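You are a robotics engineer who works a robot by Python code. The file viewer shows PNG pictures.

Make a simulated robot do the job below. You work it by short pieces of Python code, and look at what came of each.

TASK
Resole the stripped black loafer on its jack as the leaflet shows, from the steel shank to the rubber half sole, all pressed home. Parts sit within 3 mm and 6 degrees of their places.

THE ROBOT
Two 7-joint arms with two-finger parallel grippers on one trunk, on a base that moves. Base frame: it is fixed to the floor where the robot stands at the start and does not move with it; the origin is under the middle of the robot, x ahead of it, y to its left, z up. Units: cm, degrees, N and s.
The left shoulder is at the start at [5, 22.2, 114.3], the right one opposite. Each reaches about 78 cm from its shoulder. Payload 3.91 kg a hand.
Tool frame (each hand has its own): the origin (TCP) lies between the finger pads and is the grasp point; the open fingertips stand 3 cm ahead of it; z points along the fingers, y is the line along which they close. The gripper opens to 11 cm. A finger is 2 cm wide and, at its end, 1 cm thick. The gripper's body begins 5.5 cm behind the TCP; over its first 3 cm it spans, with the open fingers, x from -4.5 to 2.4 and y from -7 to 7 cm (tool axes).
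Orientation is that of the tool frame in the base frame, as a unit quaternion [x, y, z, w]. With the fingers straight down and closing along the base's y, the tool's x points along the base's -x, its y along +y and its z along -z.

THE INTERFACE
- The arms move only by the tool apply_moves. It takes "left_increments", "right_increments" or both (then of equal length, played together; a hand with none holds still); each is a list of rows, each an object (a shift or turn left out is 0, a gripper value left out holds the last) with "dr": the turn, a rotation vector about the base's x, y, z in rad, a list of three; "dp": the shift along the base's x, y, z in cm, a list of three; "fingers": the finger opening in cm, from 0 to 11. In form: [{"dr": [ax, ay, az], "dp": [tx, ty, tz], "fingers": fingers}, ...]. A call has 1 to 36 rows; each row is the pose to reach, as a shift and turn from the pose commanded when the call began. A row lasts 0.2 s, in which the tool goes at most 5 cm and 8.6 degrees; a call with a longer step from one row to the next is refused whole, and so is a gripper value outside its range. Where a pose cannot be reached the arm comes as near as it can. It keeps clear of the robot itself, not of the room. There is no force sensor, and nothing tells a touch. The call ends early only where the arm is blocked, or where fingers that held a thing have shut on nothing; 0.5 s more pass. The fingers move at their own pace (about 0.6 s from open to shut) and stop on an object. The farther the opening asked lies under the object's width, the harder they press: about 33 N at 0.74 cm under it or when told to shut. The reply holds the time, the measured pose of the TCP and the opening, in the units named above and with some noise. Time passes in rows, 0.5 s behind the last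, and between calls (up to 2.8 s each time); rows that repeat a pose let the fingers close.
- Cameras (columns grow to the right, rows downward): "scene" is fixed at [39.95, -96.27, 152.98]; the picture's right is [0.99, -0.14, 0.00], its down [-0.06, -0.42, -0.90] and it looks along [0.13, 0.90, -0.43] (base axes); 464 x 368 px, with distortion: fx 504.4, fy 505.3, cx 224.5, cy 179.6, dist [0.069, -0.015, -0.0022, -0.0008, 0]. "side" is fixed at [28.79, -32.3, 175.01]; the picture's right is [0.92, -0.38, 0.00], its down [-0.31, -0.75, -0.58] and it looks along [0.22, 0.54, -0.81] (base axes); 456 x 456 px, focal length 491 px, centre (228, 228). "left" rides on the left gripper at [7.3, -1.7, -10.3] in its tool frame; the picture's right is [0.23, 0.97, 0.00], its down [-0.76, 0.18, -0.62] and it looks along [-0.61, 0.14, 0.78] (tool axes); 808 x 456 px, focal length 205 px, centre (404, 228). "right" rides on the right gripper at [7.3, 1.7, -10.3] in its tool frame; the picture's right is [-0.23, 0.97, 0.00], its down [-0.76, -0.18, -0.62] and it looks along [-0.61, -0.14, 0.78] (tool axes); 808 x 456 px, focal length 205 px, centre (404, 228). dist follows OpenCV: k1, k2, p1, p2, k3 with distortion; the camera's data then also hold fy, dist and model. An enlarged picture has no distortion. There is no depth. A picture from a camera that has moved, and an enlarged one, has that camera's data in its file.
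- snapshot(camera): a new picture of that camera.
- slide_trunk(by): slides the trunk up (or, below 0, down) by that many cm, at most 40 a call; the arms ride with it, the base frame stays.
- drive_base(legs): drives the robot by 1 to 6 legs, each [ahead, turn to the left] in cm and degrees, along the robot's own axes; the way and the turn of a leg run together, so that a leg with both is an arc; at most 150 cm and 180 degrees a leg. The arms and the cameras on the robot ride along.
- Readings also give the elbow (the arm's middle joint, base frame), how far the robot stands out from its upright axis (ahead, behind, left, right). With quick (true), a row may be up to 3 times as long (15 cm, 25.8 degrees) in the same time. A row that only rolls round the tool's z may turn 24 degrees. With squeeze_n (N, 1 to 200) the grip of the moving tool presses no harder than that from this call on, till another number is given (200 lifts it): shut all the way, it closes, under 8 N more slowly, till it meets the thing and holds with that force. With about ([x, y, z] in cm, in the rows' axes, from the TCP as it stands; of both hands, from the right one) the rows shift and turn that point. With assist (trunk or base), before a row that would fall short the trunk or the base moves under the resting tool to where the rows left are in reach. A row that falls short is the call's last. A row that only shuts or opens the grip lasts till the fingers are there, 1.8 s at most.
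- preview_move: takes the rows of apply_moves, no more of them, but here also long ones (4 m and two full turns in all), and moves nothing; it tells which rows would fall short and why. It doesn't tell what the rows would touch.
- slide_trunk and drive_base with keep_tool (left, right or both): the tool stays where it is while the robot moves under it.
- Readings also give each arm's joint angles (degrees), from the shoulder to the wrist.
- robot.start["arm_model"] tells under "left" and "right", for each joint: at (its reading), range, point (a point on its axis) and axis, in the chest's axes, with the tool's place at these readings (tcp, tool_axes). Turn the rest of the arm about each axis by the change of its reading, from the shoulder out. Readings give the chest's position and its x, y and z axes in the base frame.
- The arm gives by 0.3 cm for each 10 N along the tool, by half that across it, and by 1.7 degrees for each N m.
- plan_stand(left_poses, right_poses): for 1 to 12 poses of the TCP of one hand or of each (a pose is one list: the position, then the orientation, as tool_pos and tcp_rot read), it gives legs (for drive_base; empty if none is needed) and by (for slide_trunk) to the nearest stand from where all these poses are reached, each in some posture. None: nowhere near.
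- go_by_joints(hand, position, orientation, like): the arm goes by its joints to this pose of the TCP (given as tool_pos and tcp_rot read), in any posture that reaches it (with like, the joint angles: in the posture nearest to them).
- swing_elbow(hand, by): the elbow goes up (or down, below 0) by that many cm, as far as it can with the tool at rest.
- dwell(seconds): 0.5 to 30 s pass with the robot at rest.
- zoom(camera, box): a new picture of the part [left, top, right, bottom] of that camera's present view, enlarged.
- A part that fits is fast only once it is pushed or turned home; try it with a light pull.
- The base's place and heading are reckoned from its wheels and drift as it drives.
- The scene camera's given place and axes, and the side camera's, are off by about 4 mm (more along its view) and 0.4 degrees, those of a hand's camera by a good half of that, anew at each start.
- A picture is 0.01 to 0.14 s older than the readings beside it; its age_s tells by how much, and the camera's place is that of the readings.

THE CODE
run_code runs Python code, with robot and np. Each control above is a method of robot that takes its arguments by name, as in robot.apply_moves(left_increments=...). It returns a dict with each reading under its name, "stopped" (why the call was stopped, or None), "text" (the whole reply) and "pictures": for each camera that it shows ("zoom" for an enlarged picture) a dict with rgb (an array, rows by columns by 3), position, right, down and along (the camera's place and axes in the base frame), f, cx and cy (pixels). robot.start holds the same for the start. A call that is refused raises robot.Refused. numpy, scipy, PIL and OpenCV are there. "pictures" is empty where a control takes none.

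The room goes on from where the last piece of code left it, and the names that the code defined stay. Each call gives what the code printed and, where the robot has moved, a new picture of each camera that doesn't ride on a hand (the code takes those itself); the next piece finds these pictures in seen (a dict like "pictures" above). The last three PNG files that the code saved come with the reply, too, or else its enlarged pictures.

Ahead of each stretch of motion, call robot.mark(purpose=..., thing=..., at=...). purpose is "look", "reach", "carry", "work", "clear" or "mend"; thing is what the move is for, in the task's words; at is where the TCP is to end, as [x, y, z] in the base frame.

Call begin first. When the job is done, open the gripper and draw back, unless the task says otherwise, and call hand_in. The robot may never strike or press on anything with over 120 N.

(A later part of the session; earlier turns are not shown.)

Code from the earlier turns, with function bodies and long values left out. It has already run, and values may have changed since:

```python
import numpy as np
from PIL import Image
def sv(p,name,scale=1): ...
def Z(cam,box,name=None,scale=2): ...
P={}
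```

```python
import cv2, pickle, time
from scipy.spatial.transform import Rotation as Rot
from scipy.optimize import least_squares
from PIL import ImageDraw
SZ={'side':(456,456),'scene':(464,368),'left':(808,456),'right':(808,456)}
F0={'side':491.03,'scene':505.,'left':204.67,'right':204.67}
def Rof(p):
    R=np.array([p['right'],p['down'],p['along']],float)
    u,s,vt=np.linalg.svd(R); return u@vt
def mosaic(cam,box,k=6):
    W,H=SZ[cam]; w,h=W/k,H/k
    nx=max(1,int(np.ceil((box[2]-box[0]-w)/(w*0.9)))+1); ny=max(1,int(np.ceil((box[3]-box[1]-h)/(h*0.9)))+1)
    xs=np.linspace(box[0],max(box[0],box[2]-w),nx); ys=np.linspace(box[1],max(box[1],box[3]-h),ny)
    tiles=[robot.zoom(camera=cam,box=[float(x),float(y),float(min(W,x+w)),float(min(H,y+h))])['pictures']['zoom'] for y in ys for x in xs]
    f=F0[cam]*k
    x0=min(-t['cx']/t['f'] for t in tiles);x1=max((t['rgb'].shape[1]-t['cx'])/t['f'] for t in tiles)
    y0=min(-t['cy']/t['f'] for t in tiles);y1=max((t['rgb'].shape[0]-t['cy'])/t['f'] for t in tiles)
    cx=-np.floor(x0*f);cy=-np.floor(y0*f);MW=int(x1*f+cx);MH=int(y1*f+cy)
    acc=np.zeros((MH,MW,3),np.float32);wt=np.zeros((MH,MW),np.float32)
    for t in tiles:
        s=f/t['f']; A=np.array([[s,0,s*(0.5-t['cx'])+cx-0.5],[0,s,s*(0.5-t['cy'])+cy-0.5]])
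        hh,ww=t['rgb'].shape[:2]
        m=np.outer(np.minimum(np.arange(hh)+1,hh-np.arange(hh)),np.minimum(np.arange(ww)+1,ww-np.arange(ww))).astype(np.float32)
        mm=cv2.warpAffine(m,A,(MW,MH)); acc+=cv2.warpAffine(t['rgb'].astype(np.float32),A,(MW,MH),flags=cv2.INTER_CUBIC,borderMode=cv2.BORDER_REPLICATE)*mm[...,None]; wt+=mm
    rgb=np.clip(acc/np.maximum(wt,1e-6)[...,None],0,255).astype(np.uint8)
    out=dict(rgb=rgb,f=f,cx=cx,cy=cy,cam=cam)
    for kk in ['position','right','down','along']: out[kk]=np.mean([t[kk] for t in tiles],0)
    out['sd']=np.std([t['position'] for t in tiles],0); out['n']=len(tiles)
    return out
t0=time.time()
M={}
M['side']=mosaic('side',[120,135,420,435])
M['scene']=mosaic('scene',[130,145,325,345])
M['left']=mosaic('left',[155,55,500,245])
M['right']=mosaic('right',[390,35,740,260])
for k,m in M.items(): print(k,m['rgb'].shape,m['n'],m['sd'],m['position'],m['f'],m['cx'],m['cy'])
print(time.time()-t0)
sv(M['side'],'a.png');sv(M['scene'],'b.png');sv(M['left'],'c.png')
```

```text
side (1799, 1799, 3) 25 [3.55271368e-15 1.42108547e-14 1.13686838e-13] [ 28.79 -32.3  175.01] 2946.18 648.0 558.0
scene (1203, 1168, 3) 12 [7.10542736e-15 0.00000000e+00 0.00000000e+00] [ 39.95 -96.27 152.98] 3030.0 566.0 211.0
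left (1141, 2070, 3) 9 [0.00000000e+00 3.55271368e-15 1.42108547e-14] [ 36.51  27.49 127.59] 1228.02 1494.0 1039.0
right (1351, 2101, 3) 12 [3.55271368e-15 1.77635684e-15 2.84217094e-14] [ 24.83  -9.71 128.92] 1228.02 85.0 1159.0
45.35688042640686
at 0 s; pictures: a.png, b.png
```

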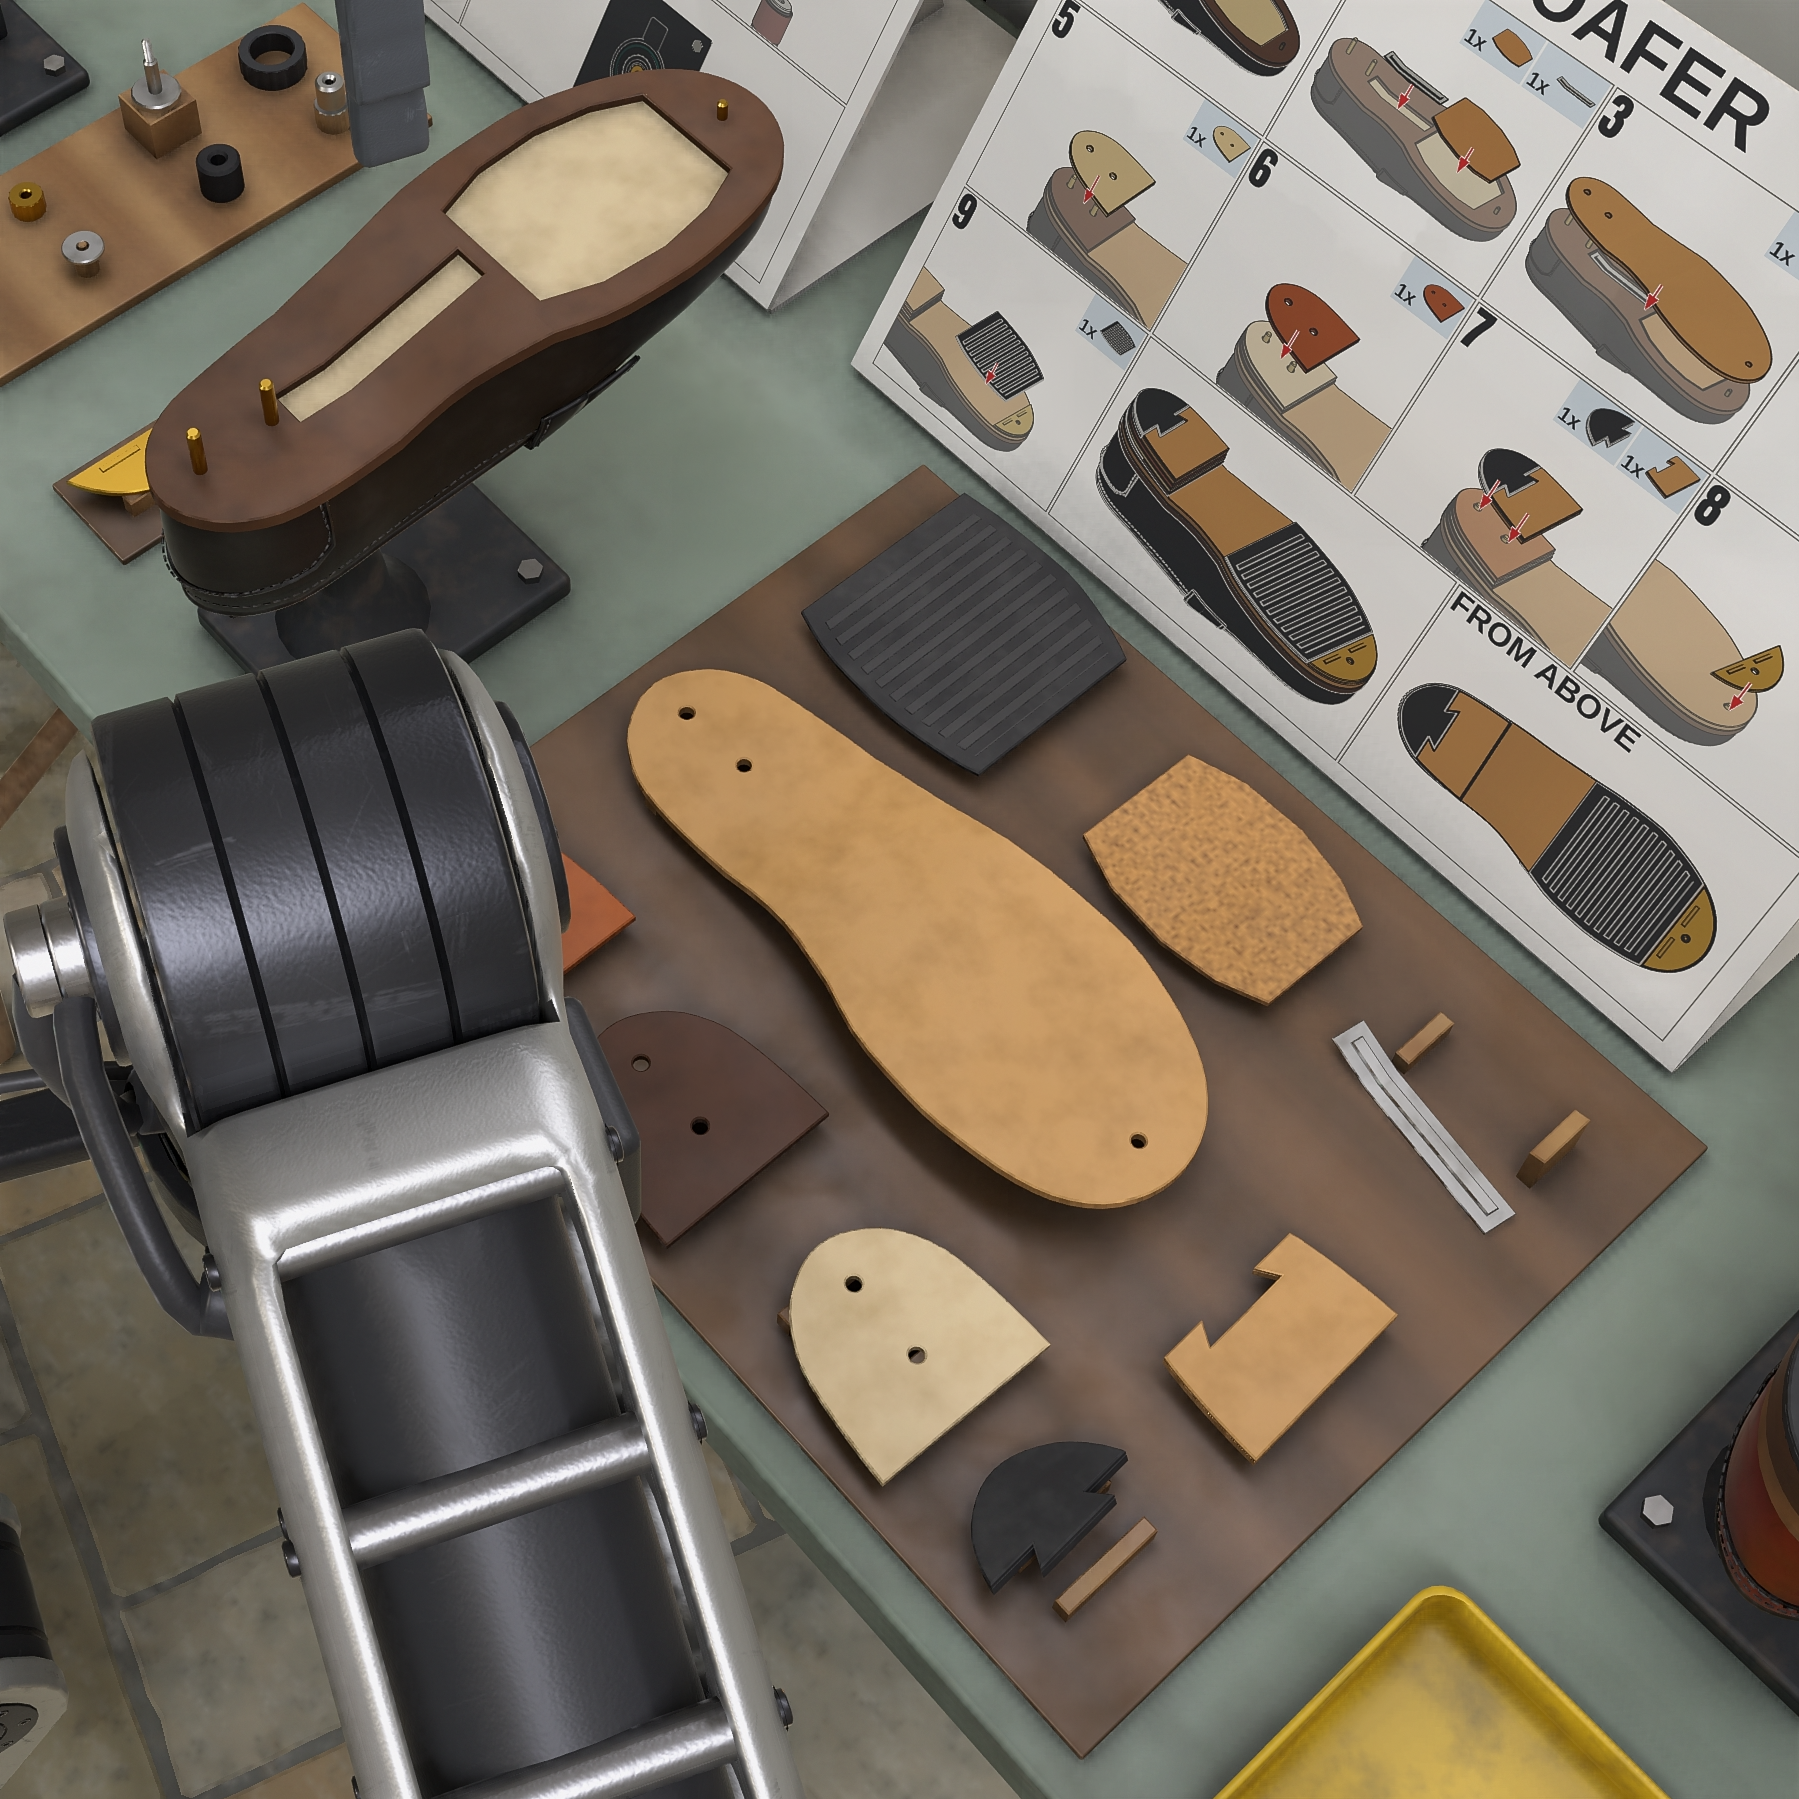

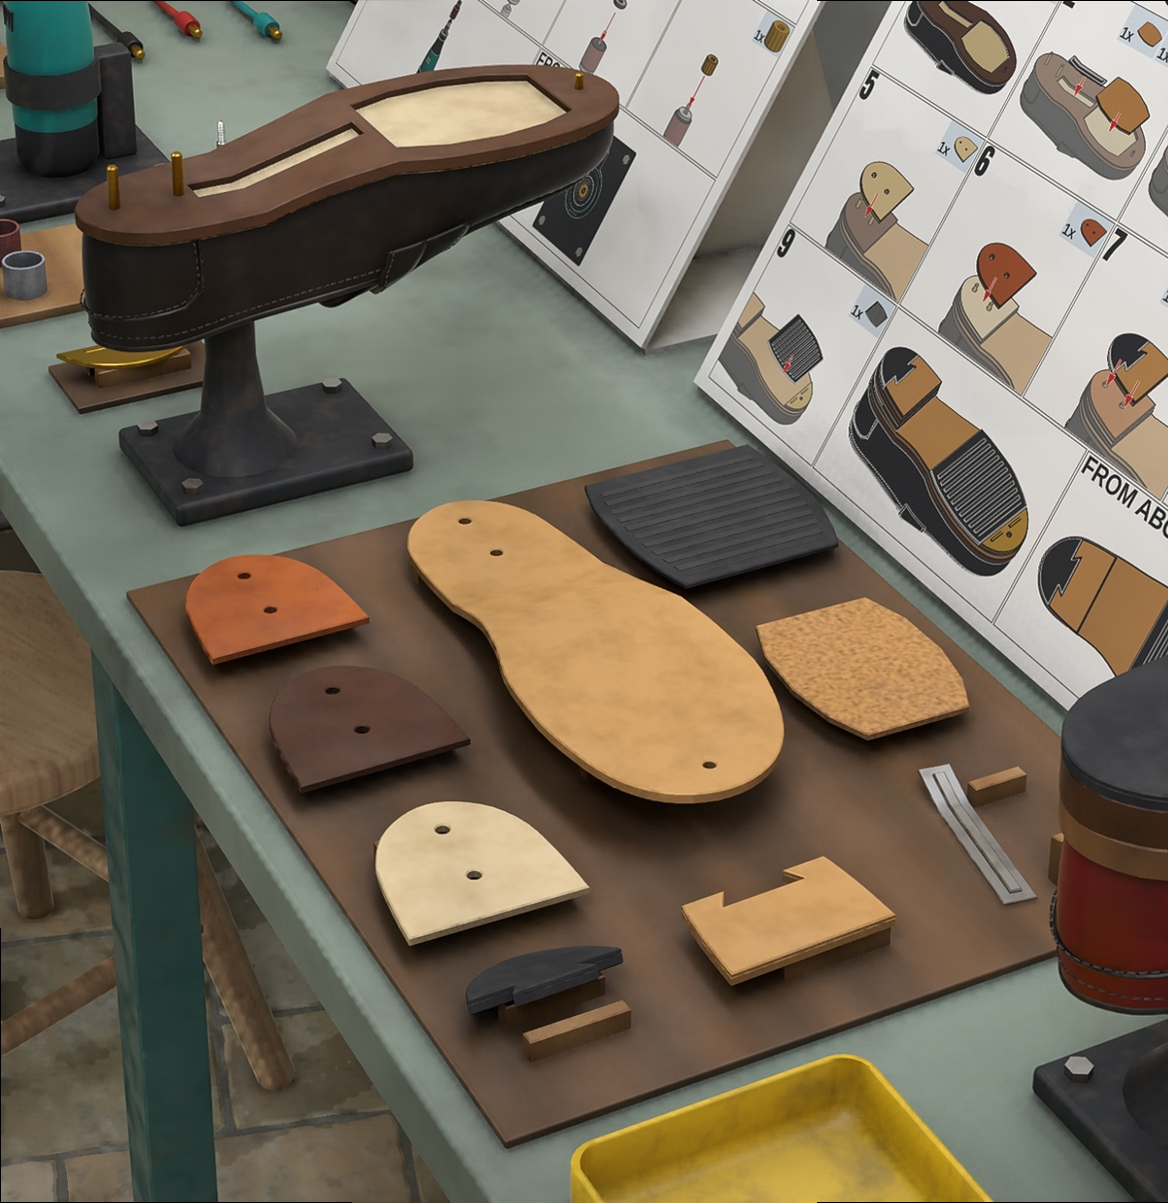

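```python
def svc(p,name,box,scale=1):
    im=Image.fromarray(p['rgb']).crop(box)
    if scale!=1: im=im.resize((int(im.width*scale),int(im.height*scale)),Image.LANCZOS)
    im.save(name)
svc(M['left'],'a.png',(0,0,2000,1141)); svc(M['right'],'b.png',(0,0,2000,1200))
pickle.dump(M,open('M0.pkl','wb'))
```

```text
at 0 s; pictures: a.png, b.png
```

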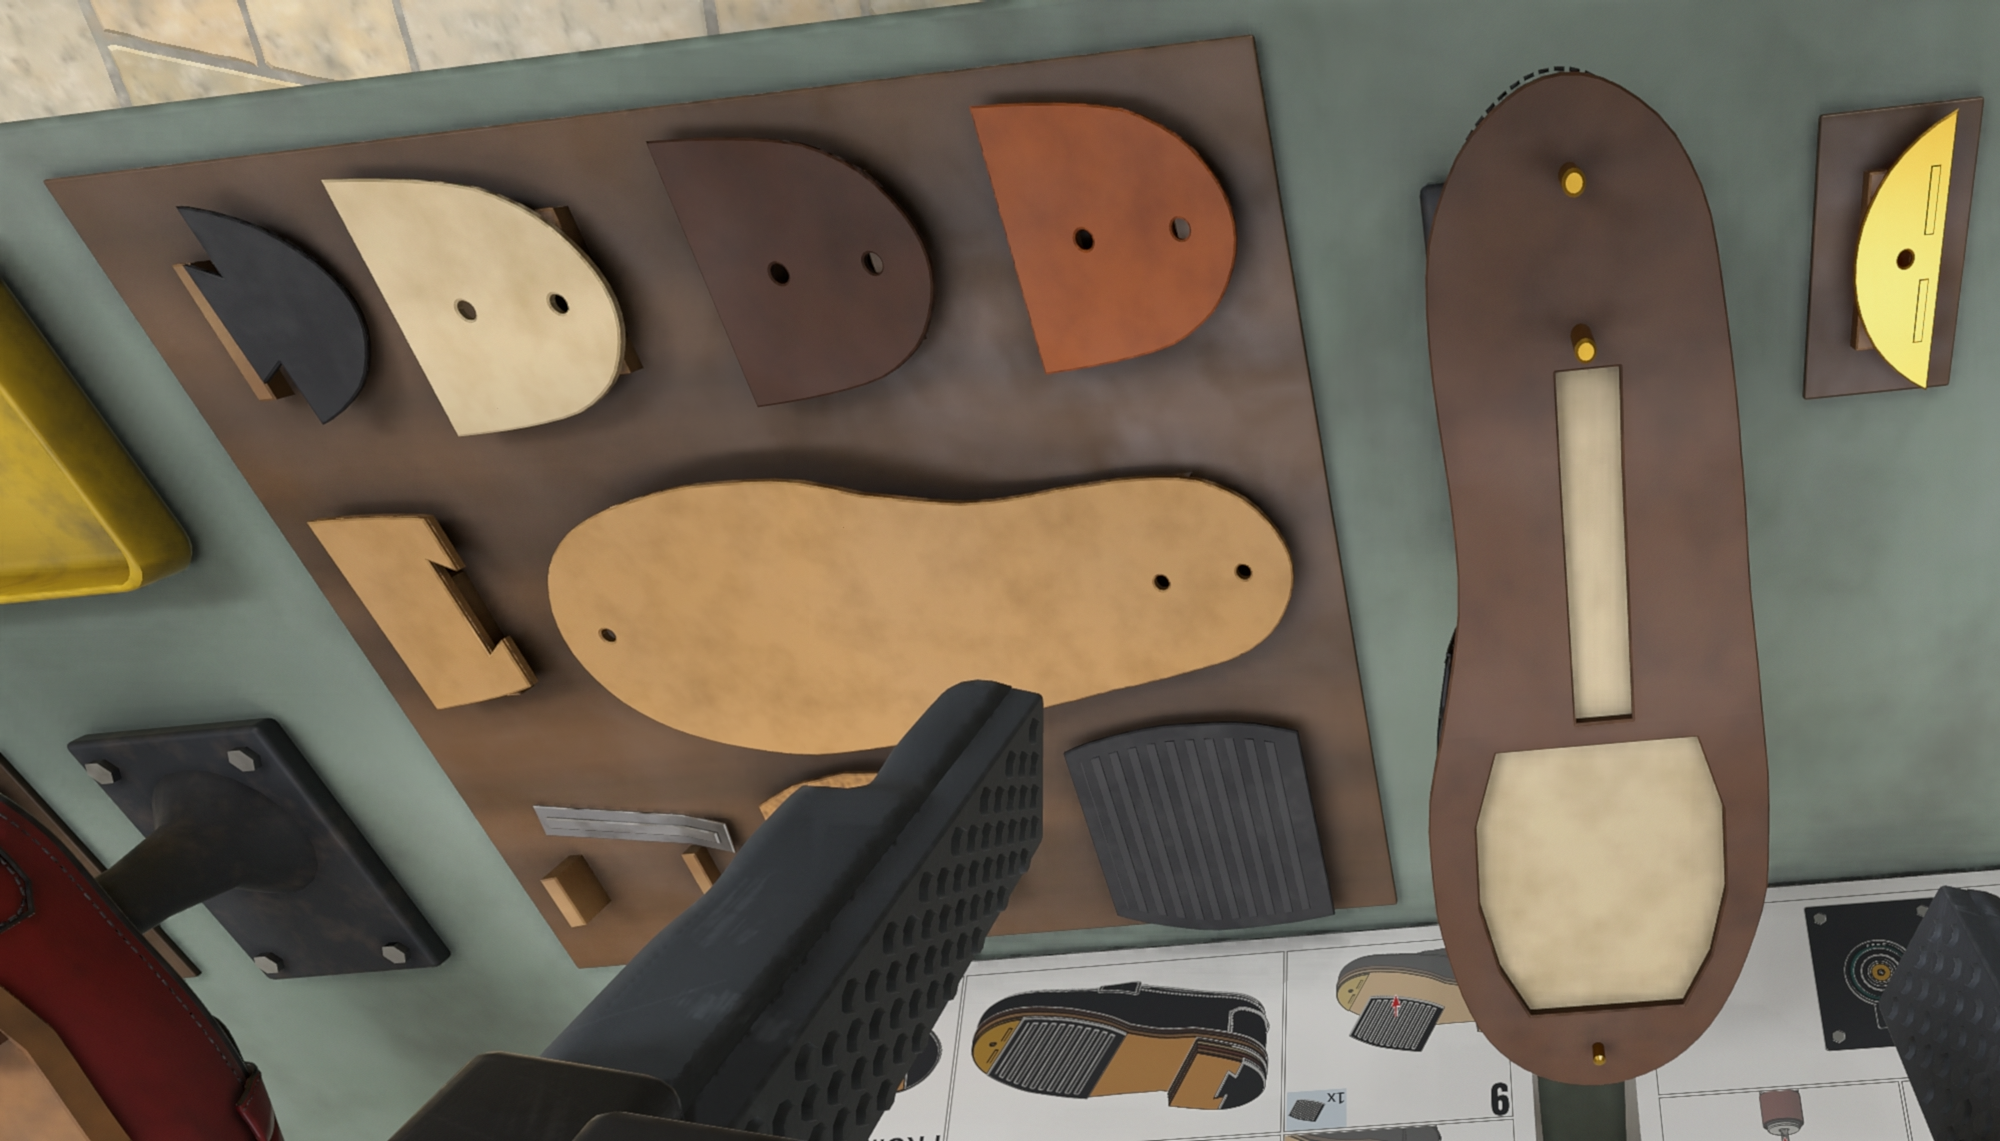

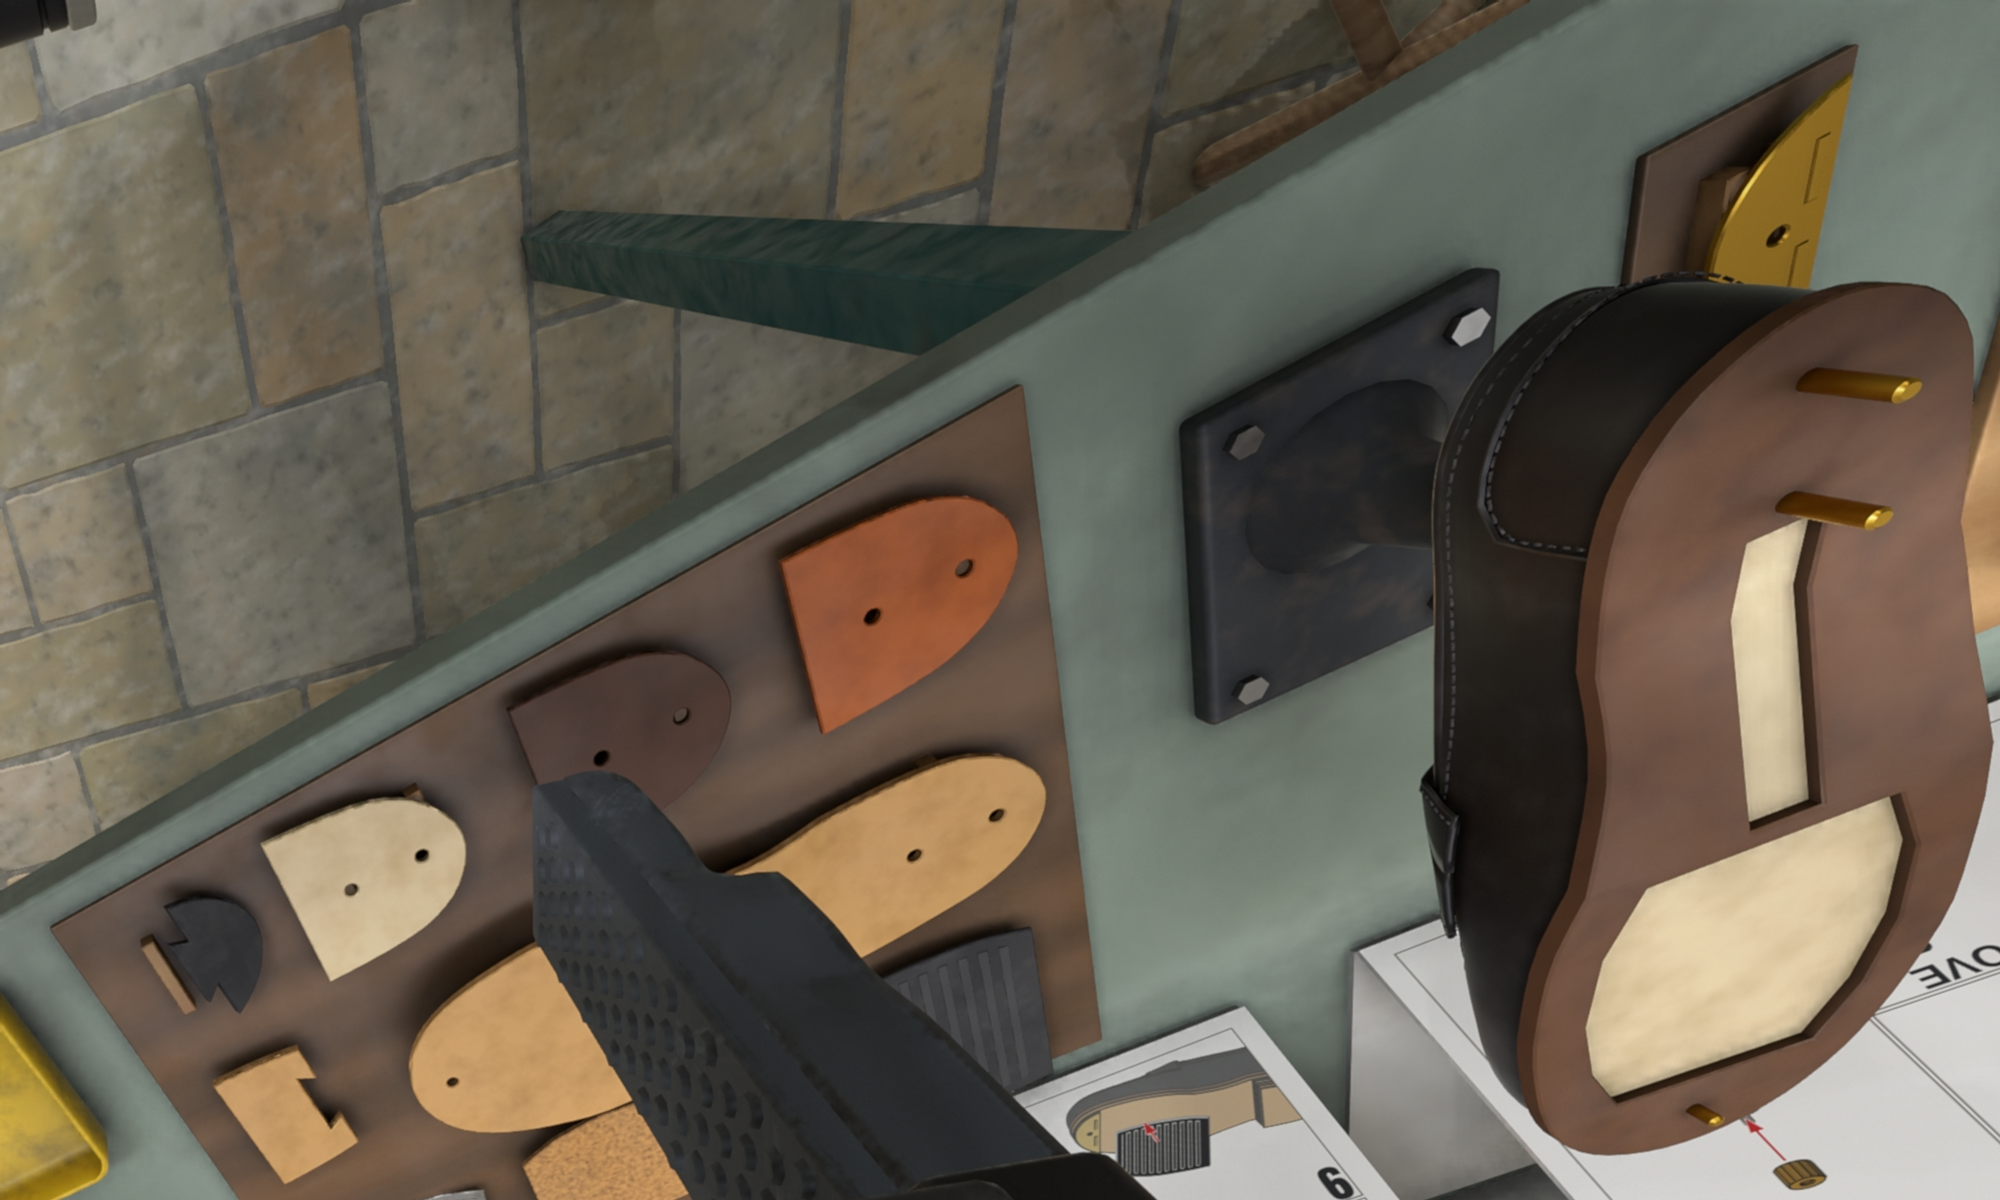

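```python
OBS={
'side':dict(pinA=(194,433),pinB=(266,384),pinC=(722,103),h1=(686.5,713),h2=(744,765.5),h3=(1138,1140.5),d1=(641,1062),d2=(700,1125),dF=(828,1113),dN=(667,1243),c1=(853,1283),c2=(917,1355),cF=(1049,1344),cN=(883,1481),rF=(635,916),
 mFL=(922,464),mFR=(1706,1147),mNR=(1083,1755),gFL=(459,249),gFR=(485,273),gNR=(301,421),kNL=(443,211),kNR=(541,300),kFR=(729,173),kFL=(644,95),
 s1=(1333,1040),s2=(1364,1021),s3=(1515,1214),s4=(1485,1233),tFB=(1290,1234),tFF=(1397,1313),tNF=(1254,1457),tNB=(1166,1358),
 oFB=(1188,755),oNB=(1084,833),oNF=(1268,1001),oFF=(1361,925),uFB=(964,493),uNB=(802,611),uNF=(978,770),uFF=(1126,656),bFR=(530,569)),
'scene':dict(pinA=(112,167),pinB=(177,154),pinC=(579,74),h1=(464.5,521),h2=(496.5,552.5),h3=(709,765),r1=(244,575.5),r2=(270,609.5),rF=(368,619),rN=(213,659),d1=(332.5,690.5),d2=(361.5,729.5),dF=(470,739),dN=(303,786),c1=(442,829),c2=(474,875),cF=(589,886),cN=(411,940),
 mFL=(727,440),mNL=(127,592),mNR=(506,1142),gFL=(350,124),gFR=(362,134),gNR=(199,197),gNL=(189,186),kNL=(353,109),kNR=(396,147),kFR=(572,110),kFL=(528,76),
 s1=(919,768),s2=(949,764),s3=(1036,896),s4=(1005,903),tFB=(824,856),tFF=(895,914),tNF=(732,976),tNB=(682,907),oFB=(865,597),oNB=(756,626),oNF=(868,735),oFF=(969,703),uFB=(748,445),uNB=(585,486),uNF=(686,583),uFF=(837,541),bFR=(381,438),bFL=(332,384),bNL=(148,427),bNR=(192,484),eN=(56,355)),
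'left':dict(pinA=(1574,183),pinB=(1585,350),pinC=(1599,1058),h1=(1243.5,571.5),h2=(1161.5,582),h3=(607.5,635),r1=(1180,228),r2=(1084,239),rF=(1046,373),rN=(972,108),d1=(873,263),d2=(778.5,272.5),dF=(757,406),dN=(647,143),c1=(558,303),c2=(465,309),cF=(458,435),cN=(321,181),
 mNL=(1253,36),mNR=(46,181),mFR=(580,967),mFL=(1396,903),gFL=(1632,718),gFR=(1576,723),gNR=(1554,371),gNL=(1620,365),kNL=(1698,737),kNR=(1495,753),kFR=(1530,1014),kFL=(1685,1003),s1=(727,822),s2=(734,851),s3=(547,836),s4=(534,806),
 tFB=(530,685),tFF=(437,709),tNF=(308,522),tNB=(425,517),uFB=(1334,913),uNB=(1296,731),uNF=(1064,753),uFF=(1118,915),eH=(1905,259),eN=(1957,110),eF=(1926,388)),
'right':dict(pinA=(1911,388),pinB=(1882,517),pinC=(1716,1119),h1=(996,815),h2=(914,855),h3=(452,1082),r1=(964,567),r2=(872,616),rF=(826,733),rN=(783,564),d1=(681,715),d2=(601,757),dN=(511,711),c1=(421,855),c2=(351,889),cF=(332,980),cN=(263,845),
 mNL=(1021,385),mNR=(52,928),mFL=(1101,1038),gFL=(1826,803),gFR=(1751,829),gNR=(1745,544),kNL=(1906,792),kNR=(1647,888),kFR=(1616,1103),kFL=(1815,1038),bNL=(1470,326),bNR=(1246,440),bFR=(1253,689),eH=(1778,235),eN=(1853,74))}
OBS['side']['eN']=(68,481)
def proj(p,X):
    X=np.asarray(X,float); c=(X-p['C'])@p['R'].T
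    return np.stack([p['f']*c[...,0]/c[...,2]+p['cx'],p['f']*c[...,1]/c[...,2]+p['cy']],-1)
def ray(p,uv):
    uv=np.asarray(uv,float); d=np.stack([(uv[...,0]-p['cx'])/p['f'],(uv[...,1]-p['cy'])/p['f'],np.ones(uv.shape[:-1])],-1)@p['R']
    return d/np.linalg.norm(d,axis=-1,keepdims=True)
def onz(p,uv,z):
    d=ray(p,uv); return p['C']+d*((z-p['C'][2])/d[...,2])[...,None]
def tri(l):
    A=np.zeros((3,3));b=np.zeros(3)
    for p,uv in l:
        d=ray(p,uv);Q=np.eye(3)-np.outer(d,d);A+=Q;b+=Q@p['C']
    X=np.linalg.solve(A,b)
    return least_squares(lambda X:np.concatenate([proj(p,X)-uv for p,uv in l]),X).x
for k,m in M.items(): m['R0']=Rof(m);m['C0']=m['position'].copy();m['R']=m['R0'];m['C']=m['C0']
def BA(OBS,sig=1.0):
    cams=list(OBS); names=sorted({n for c in cams for n in OBS[c] if sum(n in OBS[d] for d in cams)>1})
    X0=np.array([tri([(M[c],OBS[c][n]) for c in cams if n in OBS[c]]) for n in names])
    def setc(x):
        for i,c in enumerate(cams):
            M[c]['C']=M[c]['C0']+x[6*i:6*i+3]; M[c]['R']=M[c]['R0']@Rot.from_rotvec(x[6*i+3:6*i+6]).as_matrix().T
    def res(x):
        setc(x);X=x[6*len(cams):].reshape(-1,3);o=[]
        for i,c in enumerate(cams):
            idx=[j for j,n in enumerate(names) if n in OBS[c]]
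            o.append(((proj(M[c],X[idx])-np.array([OBS[c][names[j]] for j in idx]))/sig).ravel())
            s=1 if c in('side','scene') else .6
            o.append(x[6*i:6*i+3]/(.3*s));o.append(x[6*i+3:6*i+6]/np.radians(.3*s))
        return np.concatenate(o)
    r=least_squares(res,np.r_[np.zeros(6*len(cams)),X0.ravel()],loss='soft_l1',f_scale=1.5);setc(r.x)
    X=dict(zip(names,r.x[6*len(cams):].reshape(-1,3)))
    for i,c in enumerate(cams): print(c,r.x[6*i:6*i+3].round(2),np.degrees(r.x[6*i+3:6*i+6]).round(2))
    for n in names: print(n,X[n].round(2),{c[:2]:(OBS[c][n]-proj(M[c],X[n])).round(1).tolist() for c in cams if n in OBS[c]})
    return X
np.set_printoptions(suppress=True,linewidth=200)
X=BA(OBS)
```

```text
side [-0.01 -0.08 -0.11] [-0.11 -0.04  0.19]
scene [-0.01 -0.26 -0.09] [ 0.08 -0.09 -0.26]
left [-0.26 -0.08  0.03] [-0.06 -0.14  0.04]
right [0.28 0.26 0.05] [-0.07  0.21 -0.09]
bFR [49.71 30.21 81.32] {'si': [0.2, -0.4], 'sc': [-0.3, -0.1], 'ri': [-0.3, -0.2]}
bNL [38.68 33.19 81.17] {'sc': [-0.2, 0.1], 'ri': [0.1, 0.1]}
bNR [40.56 27.18 81.28] {'sc': [0.5, -0.4], 'ri': [-0.2, -0.4]}
c1 [49.24 -0.9  81.4 ] {'si': [-0.6, -0.0], 'sc': [-0.1, -0.2], 'le': [0.2, 0.4], 'ri': [-1.0, 0.2]}
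c2 [50.12 -3.91 81.4 ] {'si': [0.3, 0.2], 'sc': [-0.0, -0.3], 'le': [0.1, -0.0], 'ri': [0.0, -0.3]}
cF [54.3  -5.2  81.41] {'si': [-0.2, 1.0], 'sc': [0.6, -0.3], 'le': [-0.1, 0.1], 'ri': [1.1, -0.2]}
cN [47.37 -7.26 81.37] {'si': [-0.5, -0.7], 'sc': [0.7, 1.1], 'le': [-1.0, 0.4], 'ri': [0.7, -0.9]}
d1 [45.77  9.18 81.37] {'si': [-0.2, -0.4], 'sc': [-0.0, -0.3], 'le': [0.0, 0.3], 'ri': [-0.9, -0.5]}
d2 [46.72  6.21 81.4 ] {'si': [-0.0, -0.8], 'sc': [-0.2, 0.1], 'le': [-0.1, 0.1], 'ri': [-0.6, -0.2]}
dF [51.    4.98 81.36] {'si': [-0.7, -0.0], 'sc': [0.3, 0.2], 'le': [-0.2, 0.4]}
dN [44.08  2.74 81.38] {'si': [-0.4, 0.2], 'sc': [0.8, 0.5], 'le': [-0.5, 0.0], 'ri': [1.2, -0.0]}
eH [38.2  41.37 81.23] {'le': [-0.0, 0.0], 'ri': [0.0, -0.1]}
eN [34.31 41.26 81.21] {'si': [0.1, 0.0], 'sc': [-1.5, 0.1], 'le': [0.1, 0.1], 'ri': [0.0, 0.4]}
gFL [49.01 34.19 96.22] {'si': [1.3, 1.0], 'sc': [-1.0, 3.3], 'le': [-0.0, 0.3], 'ri': [1.1, 0.3]}
gFR [49.51 32.77 96.15] {'si': [-0.0, -0.7], 'sc': [-2.1, 0.4], 'le': [-0.3, 1.0], 'ri': [-0.3, -0.4]}
gNL [41.2  31.65 94.51] {'sc': [1.5, -0.3], 'le': [0.1, -0.5]}
gNR [41.68 30.12 94.6 ] {'si': [-0.7, -1.4], 'sc': [-0.0, -0.6], 'le': [0.5, -1.0], 'ri': [-0.9, 1.0]}
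h1 [52.76 21.73 81.47] {'si': [-0.4, -0.0], 'sc': [-0.5, -0.2], 'le': [0.2, 0.6], 'ri': [-0.7, 0.1]}
h2 [53.84 18.81 81.48] {'si': [-0.3, 0.2], 'sc': [-0.0, -0.4], 'le': [0.2, 0.3], 'ri': [-0.4, 0.0]}
h3 [59.77 -0.58 83.12] {'si': [-0.3, -0.2], 'sc': [-0.1, 0.3], 'le': [-0.1, 0.2], 'ri': [-0.2, 0.2]}
kFL [57.98 38.73 96.15] {'si': [0.6, 1.0], 'sc': [0.9, 1.0], 'le': [0.0, -1.0], 'ri': [1.3, 0.8]}
kFR [59.43 33.95 96.19] {'si': [-1.9, 2.3], 'sc': [0.9, -0.9], 'le': [0.5, 0.8], 'ri': [-0.3, 0.2]}
kNL [49.15 36.13 96.21] {'si': [0.3, 1.6], 'sc': [2.4, 4.2], 'le': [-0.3, -0.3], 'ri': [2.0, 0.3]}
kNR [50.85 30.81 96.22] {'si': [0.3, -0.6], 'sc': [-0.9, -0.4], 'le': [0.0, 0.2], 'ri': [-0.5, -0.4]}
mFL [66.53 29.86 80.06] {'si': [-0.8, -0.7], 'sc': [0.0, 0.2], 'le': [-0.3, 0.8], 'ri': [-0.8, -0.4]}
mFR [78.86 -7.19 80.04] {'si': [0.0, -0.0], 'le': [-0.0, -0.1]}
mNL [37.41 20.21 80.  ] {'sc': [-0.5, -0.8], 'le': [0.5, -0.0], 'ri': [-0.8, 0.2]}
mNR [ 49.69 -16.83  80.03] {'si': [1.4, 0.0], 'sc': [-0.7, 0.0], 'le': [-0.0, -0.2], 'ri': [0.8, -0.3]}
oFB [69.32 13.01 81.38] {'si': [-0.3, 0.2], 'sc': [0.4, -0.2]}
oFF [71.6   4.33 81.49] {'si': [-0.6, 0.4], 'sc': [0.8, -0.4]}
oNB [64.19 11.52 81.34] {'si': [0.4, -0.2], 'sc': [-0.5, 0.2]}
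oNF [67.08  3.01 81.3 ] {'si': [0.3, -0.2], 'sc': [-0.4, 0.2]}
pinA [37.86 29.47 96.67] {'si': [0.5, 0.5], 'sc': [0.2, 0.1], 'le': [-0.3, 0.5], 'ri': [0.3, -0.7]}
pinB [40.76 30.53 96.68] {'si': [-0.3, -0.1], 'sc': [1.0, 0.4], 'le': [-0.2, -0.1], 'ri': [0.2, -0.0]}
pinC [60.15 36.45 96.95] {'si': [-0.4, -1.1], 'sc': [0.7, -1.2], 'le': [-0.3, -0.4], 'ri': [-0.5, -0.7]}
r1 [42.6  18.68 81.35] {'sc': [-0.5, -0.5], 'le': [0.3, 0.2], 'ri': [-0.6, -0.0]}
r2 [43.59 15.73 81.37] {'sc': [-0.8, -0.4], 'le': [0.4, 0.0], 'ri': [-0.6, 0.4]}
rF [47.74 14.6  81.33] {'si': [0.2, 0.1], 'sc': [-0.7, 1.7], 'le': [-0.6, 0.4], 'ri': [1.9, 0.1]}
rN [40.98 12.36 81.31] {'sc': [-0.6, 0.2], 'le': [0.3, -0.4], 'ri': [0.1, 1.3]}
s1 [68.72  1.1  80.68] {'si': [0.6, 1.4], 'sc': [0.4, -3.5], 'le': [0.9, -1.1]}
s2 [70.03  1.26 80.78] {'si': [0.7, 0.3], 'sc': [-0.5, -0.4], 'le': [0.4, -0.2]}
s3 [71.33 -6.82 80.29] {'si': [0.1, 0.9], 'sc': [-0.9, -0.1], 'le': [0.4, 1.8]}
s4 [70.02 -7.04 80.27] {'si': [0.2, 0.1], 'sc': [0.1, -0.3], 'le': [0.1, -0.4]}
tFB [63.41 -4.93 81.58] {'si': [-0.0, 0.6], 'sc': [0.3, -0.6], 'le': [0.3, -0.2]}
tFF [65.27 -8.71 81.62] {'si': [0.1, -0.4], 'sc': [-0.3, 0.4], 'le': [-0.2, 0.2]}
tNB [57.54 -7.1  81.5 ] {'si': [1.3, 0.4], 'sc': [-0.1, -1.0], 'le': [0.6, -1.1]}
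tNF [ 58.6  -11.15  81.56] {'si': [-0.7, -1.8], 'sc': [0.6, 1.5], 'le': [-0.8, -0.0]}
uFB [66.98 27.19 81.23] {'si': [-0.3, -0.1], 'sc': [0.5, -0.0], 'le': [-0.2, -0.1]}
uFF [69.21 17.81 81.36] {'si': [0.7, -0.4], 'sc': [-0.4, 0.1], 'le': [0.0, -0.5]}
uNB [58.7  24.43 81.28] {'si': [0.1, -0.4], 'sc': [0.0, 0.2], 'le': [-0.1, -0.2]}
uNF [61.79 15.37 81.34] {'si': [-0.1, -1.1], 'sc': [0.6, 0.3], 'le': [-0.4, -1.0]}
at 0 s; pictures: none, as the robot has not moved
```

```python
TH=np.radians(18.34); RT=Rot.from_euler('z',TH).as_matrix()
def T(X): return np.asarray(X,float)@RT      # base->table
def B(U): return np.asarray(U,float)@RT.T    # table->base
for n in X: print(n,T(X[n]).round(2),end='; ')
def fixcam(p,cam):
    p['R']=M[cam]['R'];p['C']=M[cam]['C'];p['cam']=cam;return p
P['f_side']=fixcam(Z('side',[0,176,280,456],'a.png'),'side');P['f_scene']=fixcam(Z('scene',[0,168,252,368],'b.png'),'scene');P['f_right']=fixcam(Z('right',[250,0,700,254],'c.png',1.5),'right')
print()
def qz(yaw,Rextra=None):
    R=Rot.from_euler('z',yaw,degrees=True)*Rot.from_quat([0,1,0,0])
    return R
poses=[list(B([65.5,-24.8,83]))+list(qz(18.3-90).as_quat()),list(B([46.5,-27,84]))+list(qz(18.3).as_quat()),list(B([68,16,100]))+list(qz(18.3+90).as_quat()),list(B([49,16,100]))+list(qz(18.3).as_quat()),list(B([49.3,27.2,84]))+list(qz(18.3).as_quat())]
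poses=[[float(a) for a in p] for p in poses]
print(robot.plan_stand(right_poses=poses)['text']);print(robot.plan_stand(left_poses=poses)['text'])
```

```text
bFR [56.69 13.04 81.32]; bNL [47.16 19.33 81.17]; bNR [47.05 13.04 81.28]; c1 [ 46.45 -16.35  81.4 ]; c2 [ 46.35 -19.48  81.4 ]; cF [ 49.91 -22.02  81.41]; cN [ 42.68 -21.79  81.37]; d1 [46.33 -5.69 81.37]; d2 [46.3  -8.81 81.4 ]; dF [ 49.98 -11.32  81.36]; dN [ 42.7  -11.26  81.38]; eH [49.28 27.25 81.23]; eN [45.55 28.37 81.21]; gFL [57.28 17.04 96.22]; gFR [57.3  15.53 96.15]; gNL [49.07 17.07 94.51]; gNR [49.04 15.48 94.6 ]; h1 [56.92  4.03 81.47]; h2 [57.03  0.91 81.48]; h3 [ 56.55 -19.36  83.12]; kFL [67.22 18.52 96.15]; kFR [67.1  13.53 96.19]; kNL [58.02 18.83 96.21]; kNR [57.96 13.25 96.22]; mFL [72.55  7.4  80.06]; mFR [ 72.6  -31.64  80.04]; mNL [41.87  7.41 80.  ]; mNR [ 41.87 -31.61  80.03]; oFB [69.89 -9.46 81.38]; oFF [ 69.32 -18.42  81.49]; oNB [64.56 -9.26 81.34]; oNF [ 64.62 -18.25  81.3 ]; pinA [45.21 16.07 96.67]; pinB [48.3  16.15 96.68]; pinC [68.56 15.67 96.95]; r1 [46.31  4.33 81.35]; r2 [46.32  1.22 81.37]; rF [49.91 -1.17 81.33]; rN [42.79 -1.16 81.31]; s1 [ 65.57 -20.58  80.68]; s2 [ 66.87 -20.84  80.78]; s3 [ 65.56 -28.92  80.29]; s4 [ 64.24 -28.71  80.27]; tFB [ 58.64 -24.63  81.58]; tFF [ 59.21 -28.8   81.62]; tNB [ 52.38 -24.84  81.5 ]; tNF [ 52.12 -29.03  81.56]; uFB [72.14  4.73 81.23]; uFF [71.29 -4.87 81.36]; uNB [63.4   4.71 81.28]; uNF [63.49 -4.85 81.34]; 
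legs: [[0.0, 45.0], [10.61, 0.0], [0.0, 15.0]]
by: 0.0
legs: [[0.0, -33.7], [27.04, 0.0], [0.0, 33.7]]
by: 0.0
at 0 s; pictures: scene, side, a.png, b.png, c.png
```

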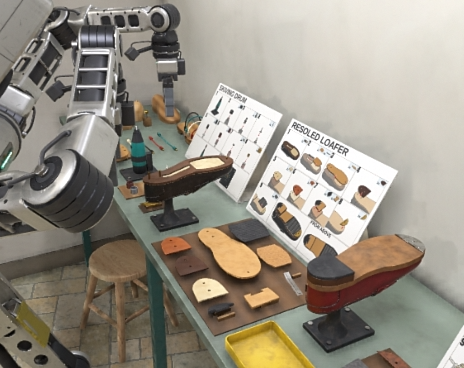

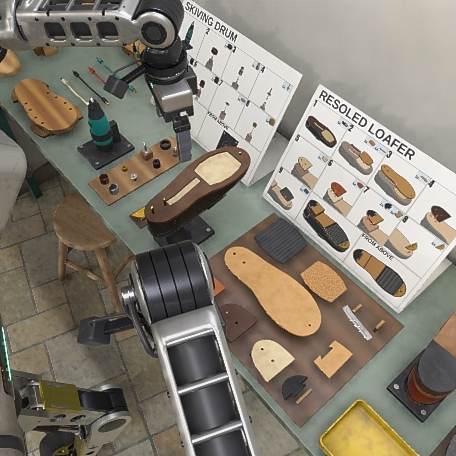

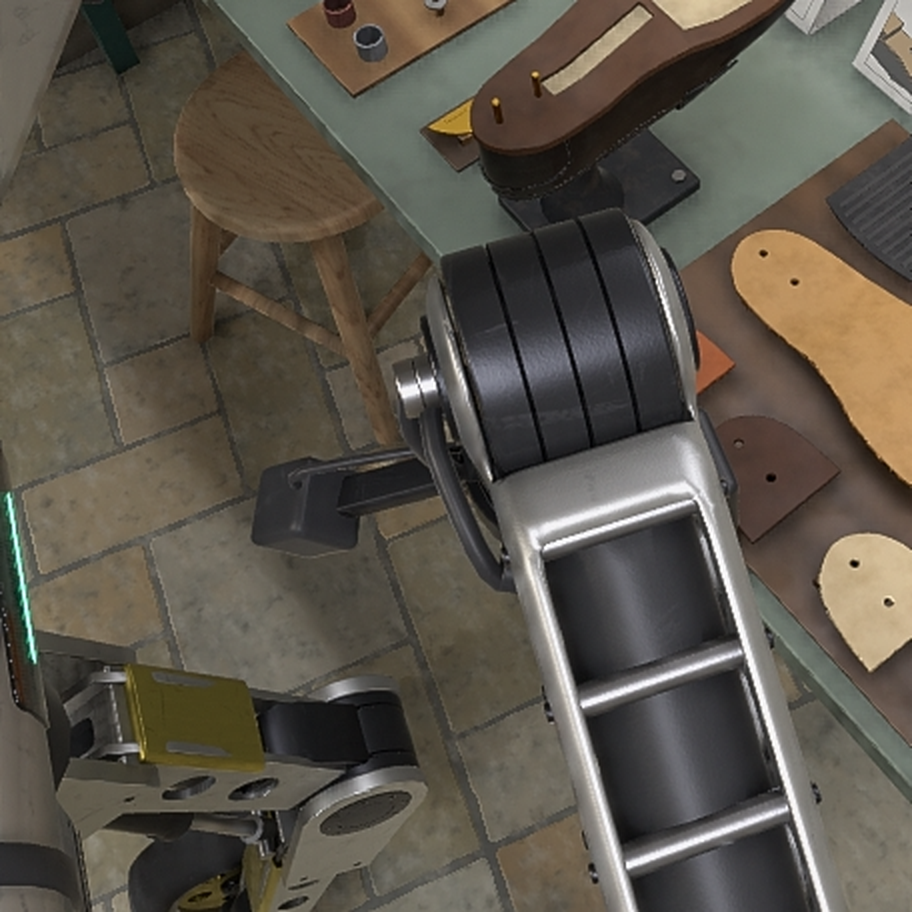

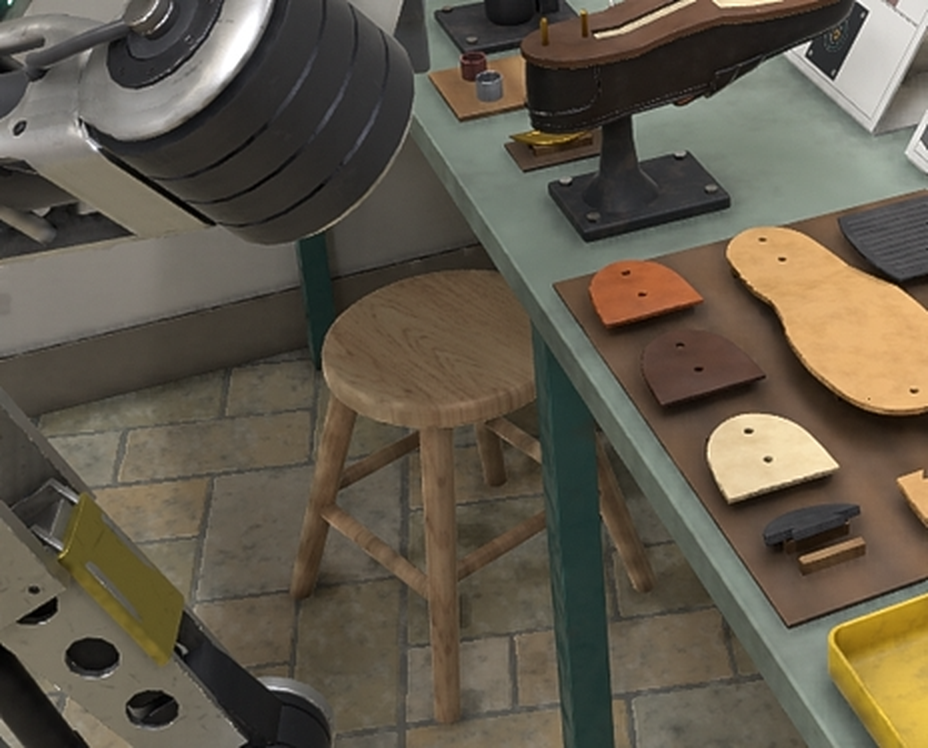

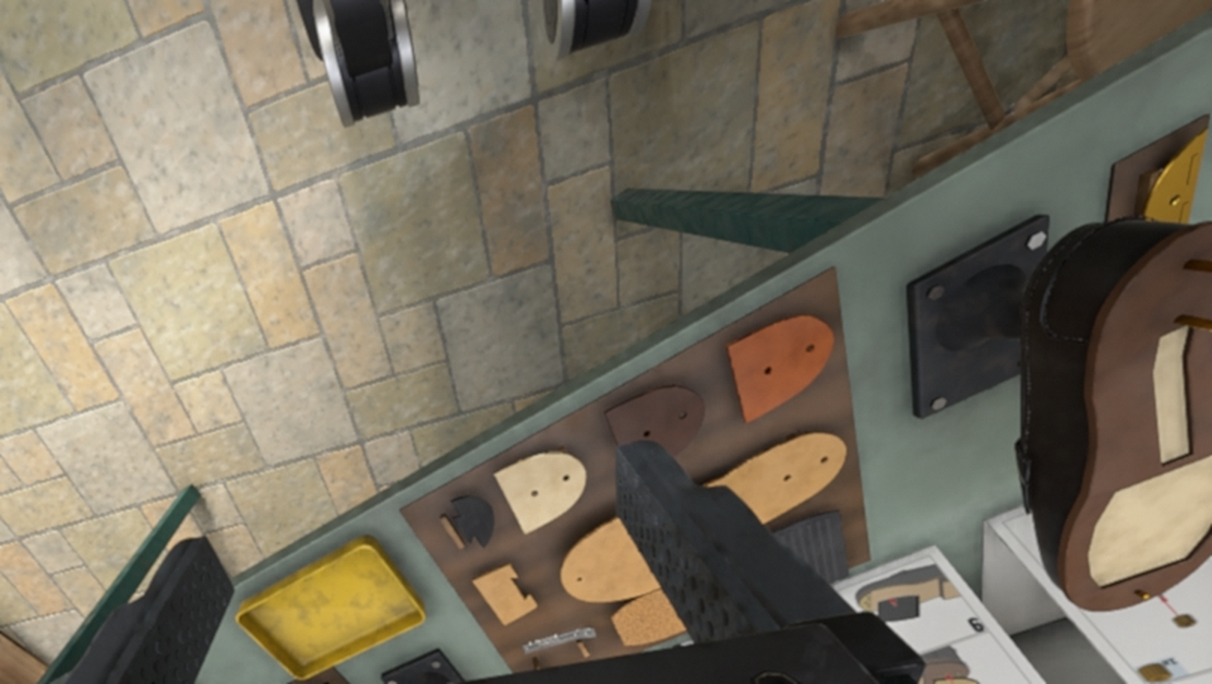

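```python
h=lambda *a:np.array(a,float)/2
for uv in [(303,597),(446,720),(645,588),(494,484)]: print('stool foot',T(onz(P['f_scene'],h(*uv),0)).round(1))
for uv in [(202,340),(388,442)]: print('stool foot',T(onz(P['f_side'],h(*uv),0)).round(1))
print('leg',T(onz(P['f_right'],np.array([615,205])/1.5,0)).round(1))
print('knee',tri([(P['f_side'],h(402,700)),(P['f_right'],np.array([640,25])/1.5)]).round(1))
print('table edge',T(onz(M['left'],(500,57),79.7)).round(1),T(onz(M['side'],(1000,1780),79.7)).round(1))
print('leaflet bottom',T(onz(M['side'],(1672,1070),79.7)).round(1),T(onz(M['side'],(856,372),79.7)).round(1))
a=dict(M['side']);a.update(f=491.03,cx=228,cy=228)
P['lf']=fixcam(Z('scene',[240,110,410,270]),'scene')
print('leaflet top',T(tri([(a,(319,84)),(P['lf'],(159,20))])).round(1))
print('red shoe heel',T(tri([(M['scene'],(1061,740)),(a,(430,350))])).round(1), T(onz(M['side'],(1658,1509),81.3)))
AM=robot.start['arm_model']
def fk(hand,q,full=False):
    m=AM[hand];R=np.eye(3);t=np.zeros(3);pts=[]
    for i in range(7):
        p=np.array(m['point'][i]);ax=np.array(m['axis'][i]);ax/=np.linalg.norm(ax)
        pts.append(R@p+t)
        Ri=cv2.Rodrigues(ax*np.radians(q[i]-m['at'][i]))[0]
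        t=R@(p-Ri@p)+t;R=R@Ri
    tcp=R@np.array(m['tcp'])+t;Rt=R@np.array(m['tool_axes']).T
    return (tcp,Rt,pts) if full else (tcp,Rt)
def ik(hand,pos,Rt,q0,w=0.002):
    rg=np.array(AM[hand]['range'])
    def res(q):
        p,R=fk(hand,q)
        return np.r_[p-pos,30*cv2.Rodrigues(R@Rt.T)[0].ravel(),w*(q-q0)]
    r=least_squares(res,np.clip(q0,rg[:,0]+.01,rg[:,1]-.01),bounds=(rg[:,0],rg[:,1]),max_nfev=60)
    return r.x,np.linalg.norm(r.fun[:6]),np.min(np.minimum(r.x-rg[:,0],rg[:,1]-r.x))
for hnd in ['left','right']:
    p,R,pts=fk(hnd,np.zeros(7),True);print(hnd,p.round(1),R.round(2),np.array(pts).round(1))
```

```text
stool foot [30.5 77.9  0. ]
stool foot [40.  51.5  0. ]
stool foot [67.1 61.3  0. ]
stool foot [57.  88.1  0. ]
stool foot [30.2 78.2  0. ]
stool foot [40.  51.4  0. ]
leg [43.7 13.   0. ]
knee [15.7 26.8 11.9]
table edge [ 40.2 -15.6  79.7] [ 39.5 -30.5  79.7]
leaflet bottom [ 74.3 -29.   79.7] [74.  12.9 79.7]
leaflet top [ 89.3  13.4 106. ]
red shoe heel [ 59.4 -37.7  94.9] [ 60.72564519 -38.4250244   81.3       ]
left [  5.   22.2 -77.6] [[-1.  0.  0.]
 [ 0.  1.  0.]
 [-0.  0. -1.]] [[  5.   15.8   0. ]
 [  5.   22.2   0. ]
 [  5.   22.2  -8.9]
 [  7.   22.2 -29.8]
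 [  5.   22.2 -39. ]
 [  5.   22.2 -58.6]
 [  5.   22.2 -64.1]]
right [  5.  -22.2 -77.6] [[-1.  0.  0.]
 [ 0.  1. -0.]
 [-0. -0. -1.]] [[  5.  -15.8   0. ]
 [  5.  -22.2   0. ]
 [  5.  -22.2  -8.9]
 [  7.  -22.2 -29.8]
 [  5.  -22.2 -39. ]
 [  5.  -22.2 -58.6]
 [  5.  -22.2 -64.1]]
at 0 s; pictures: 086_zoom.png
```

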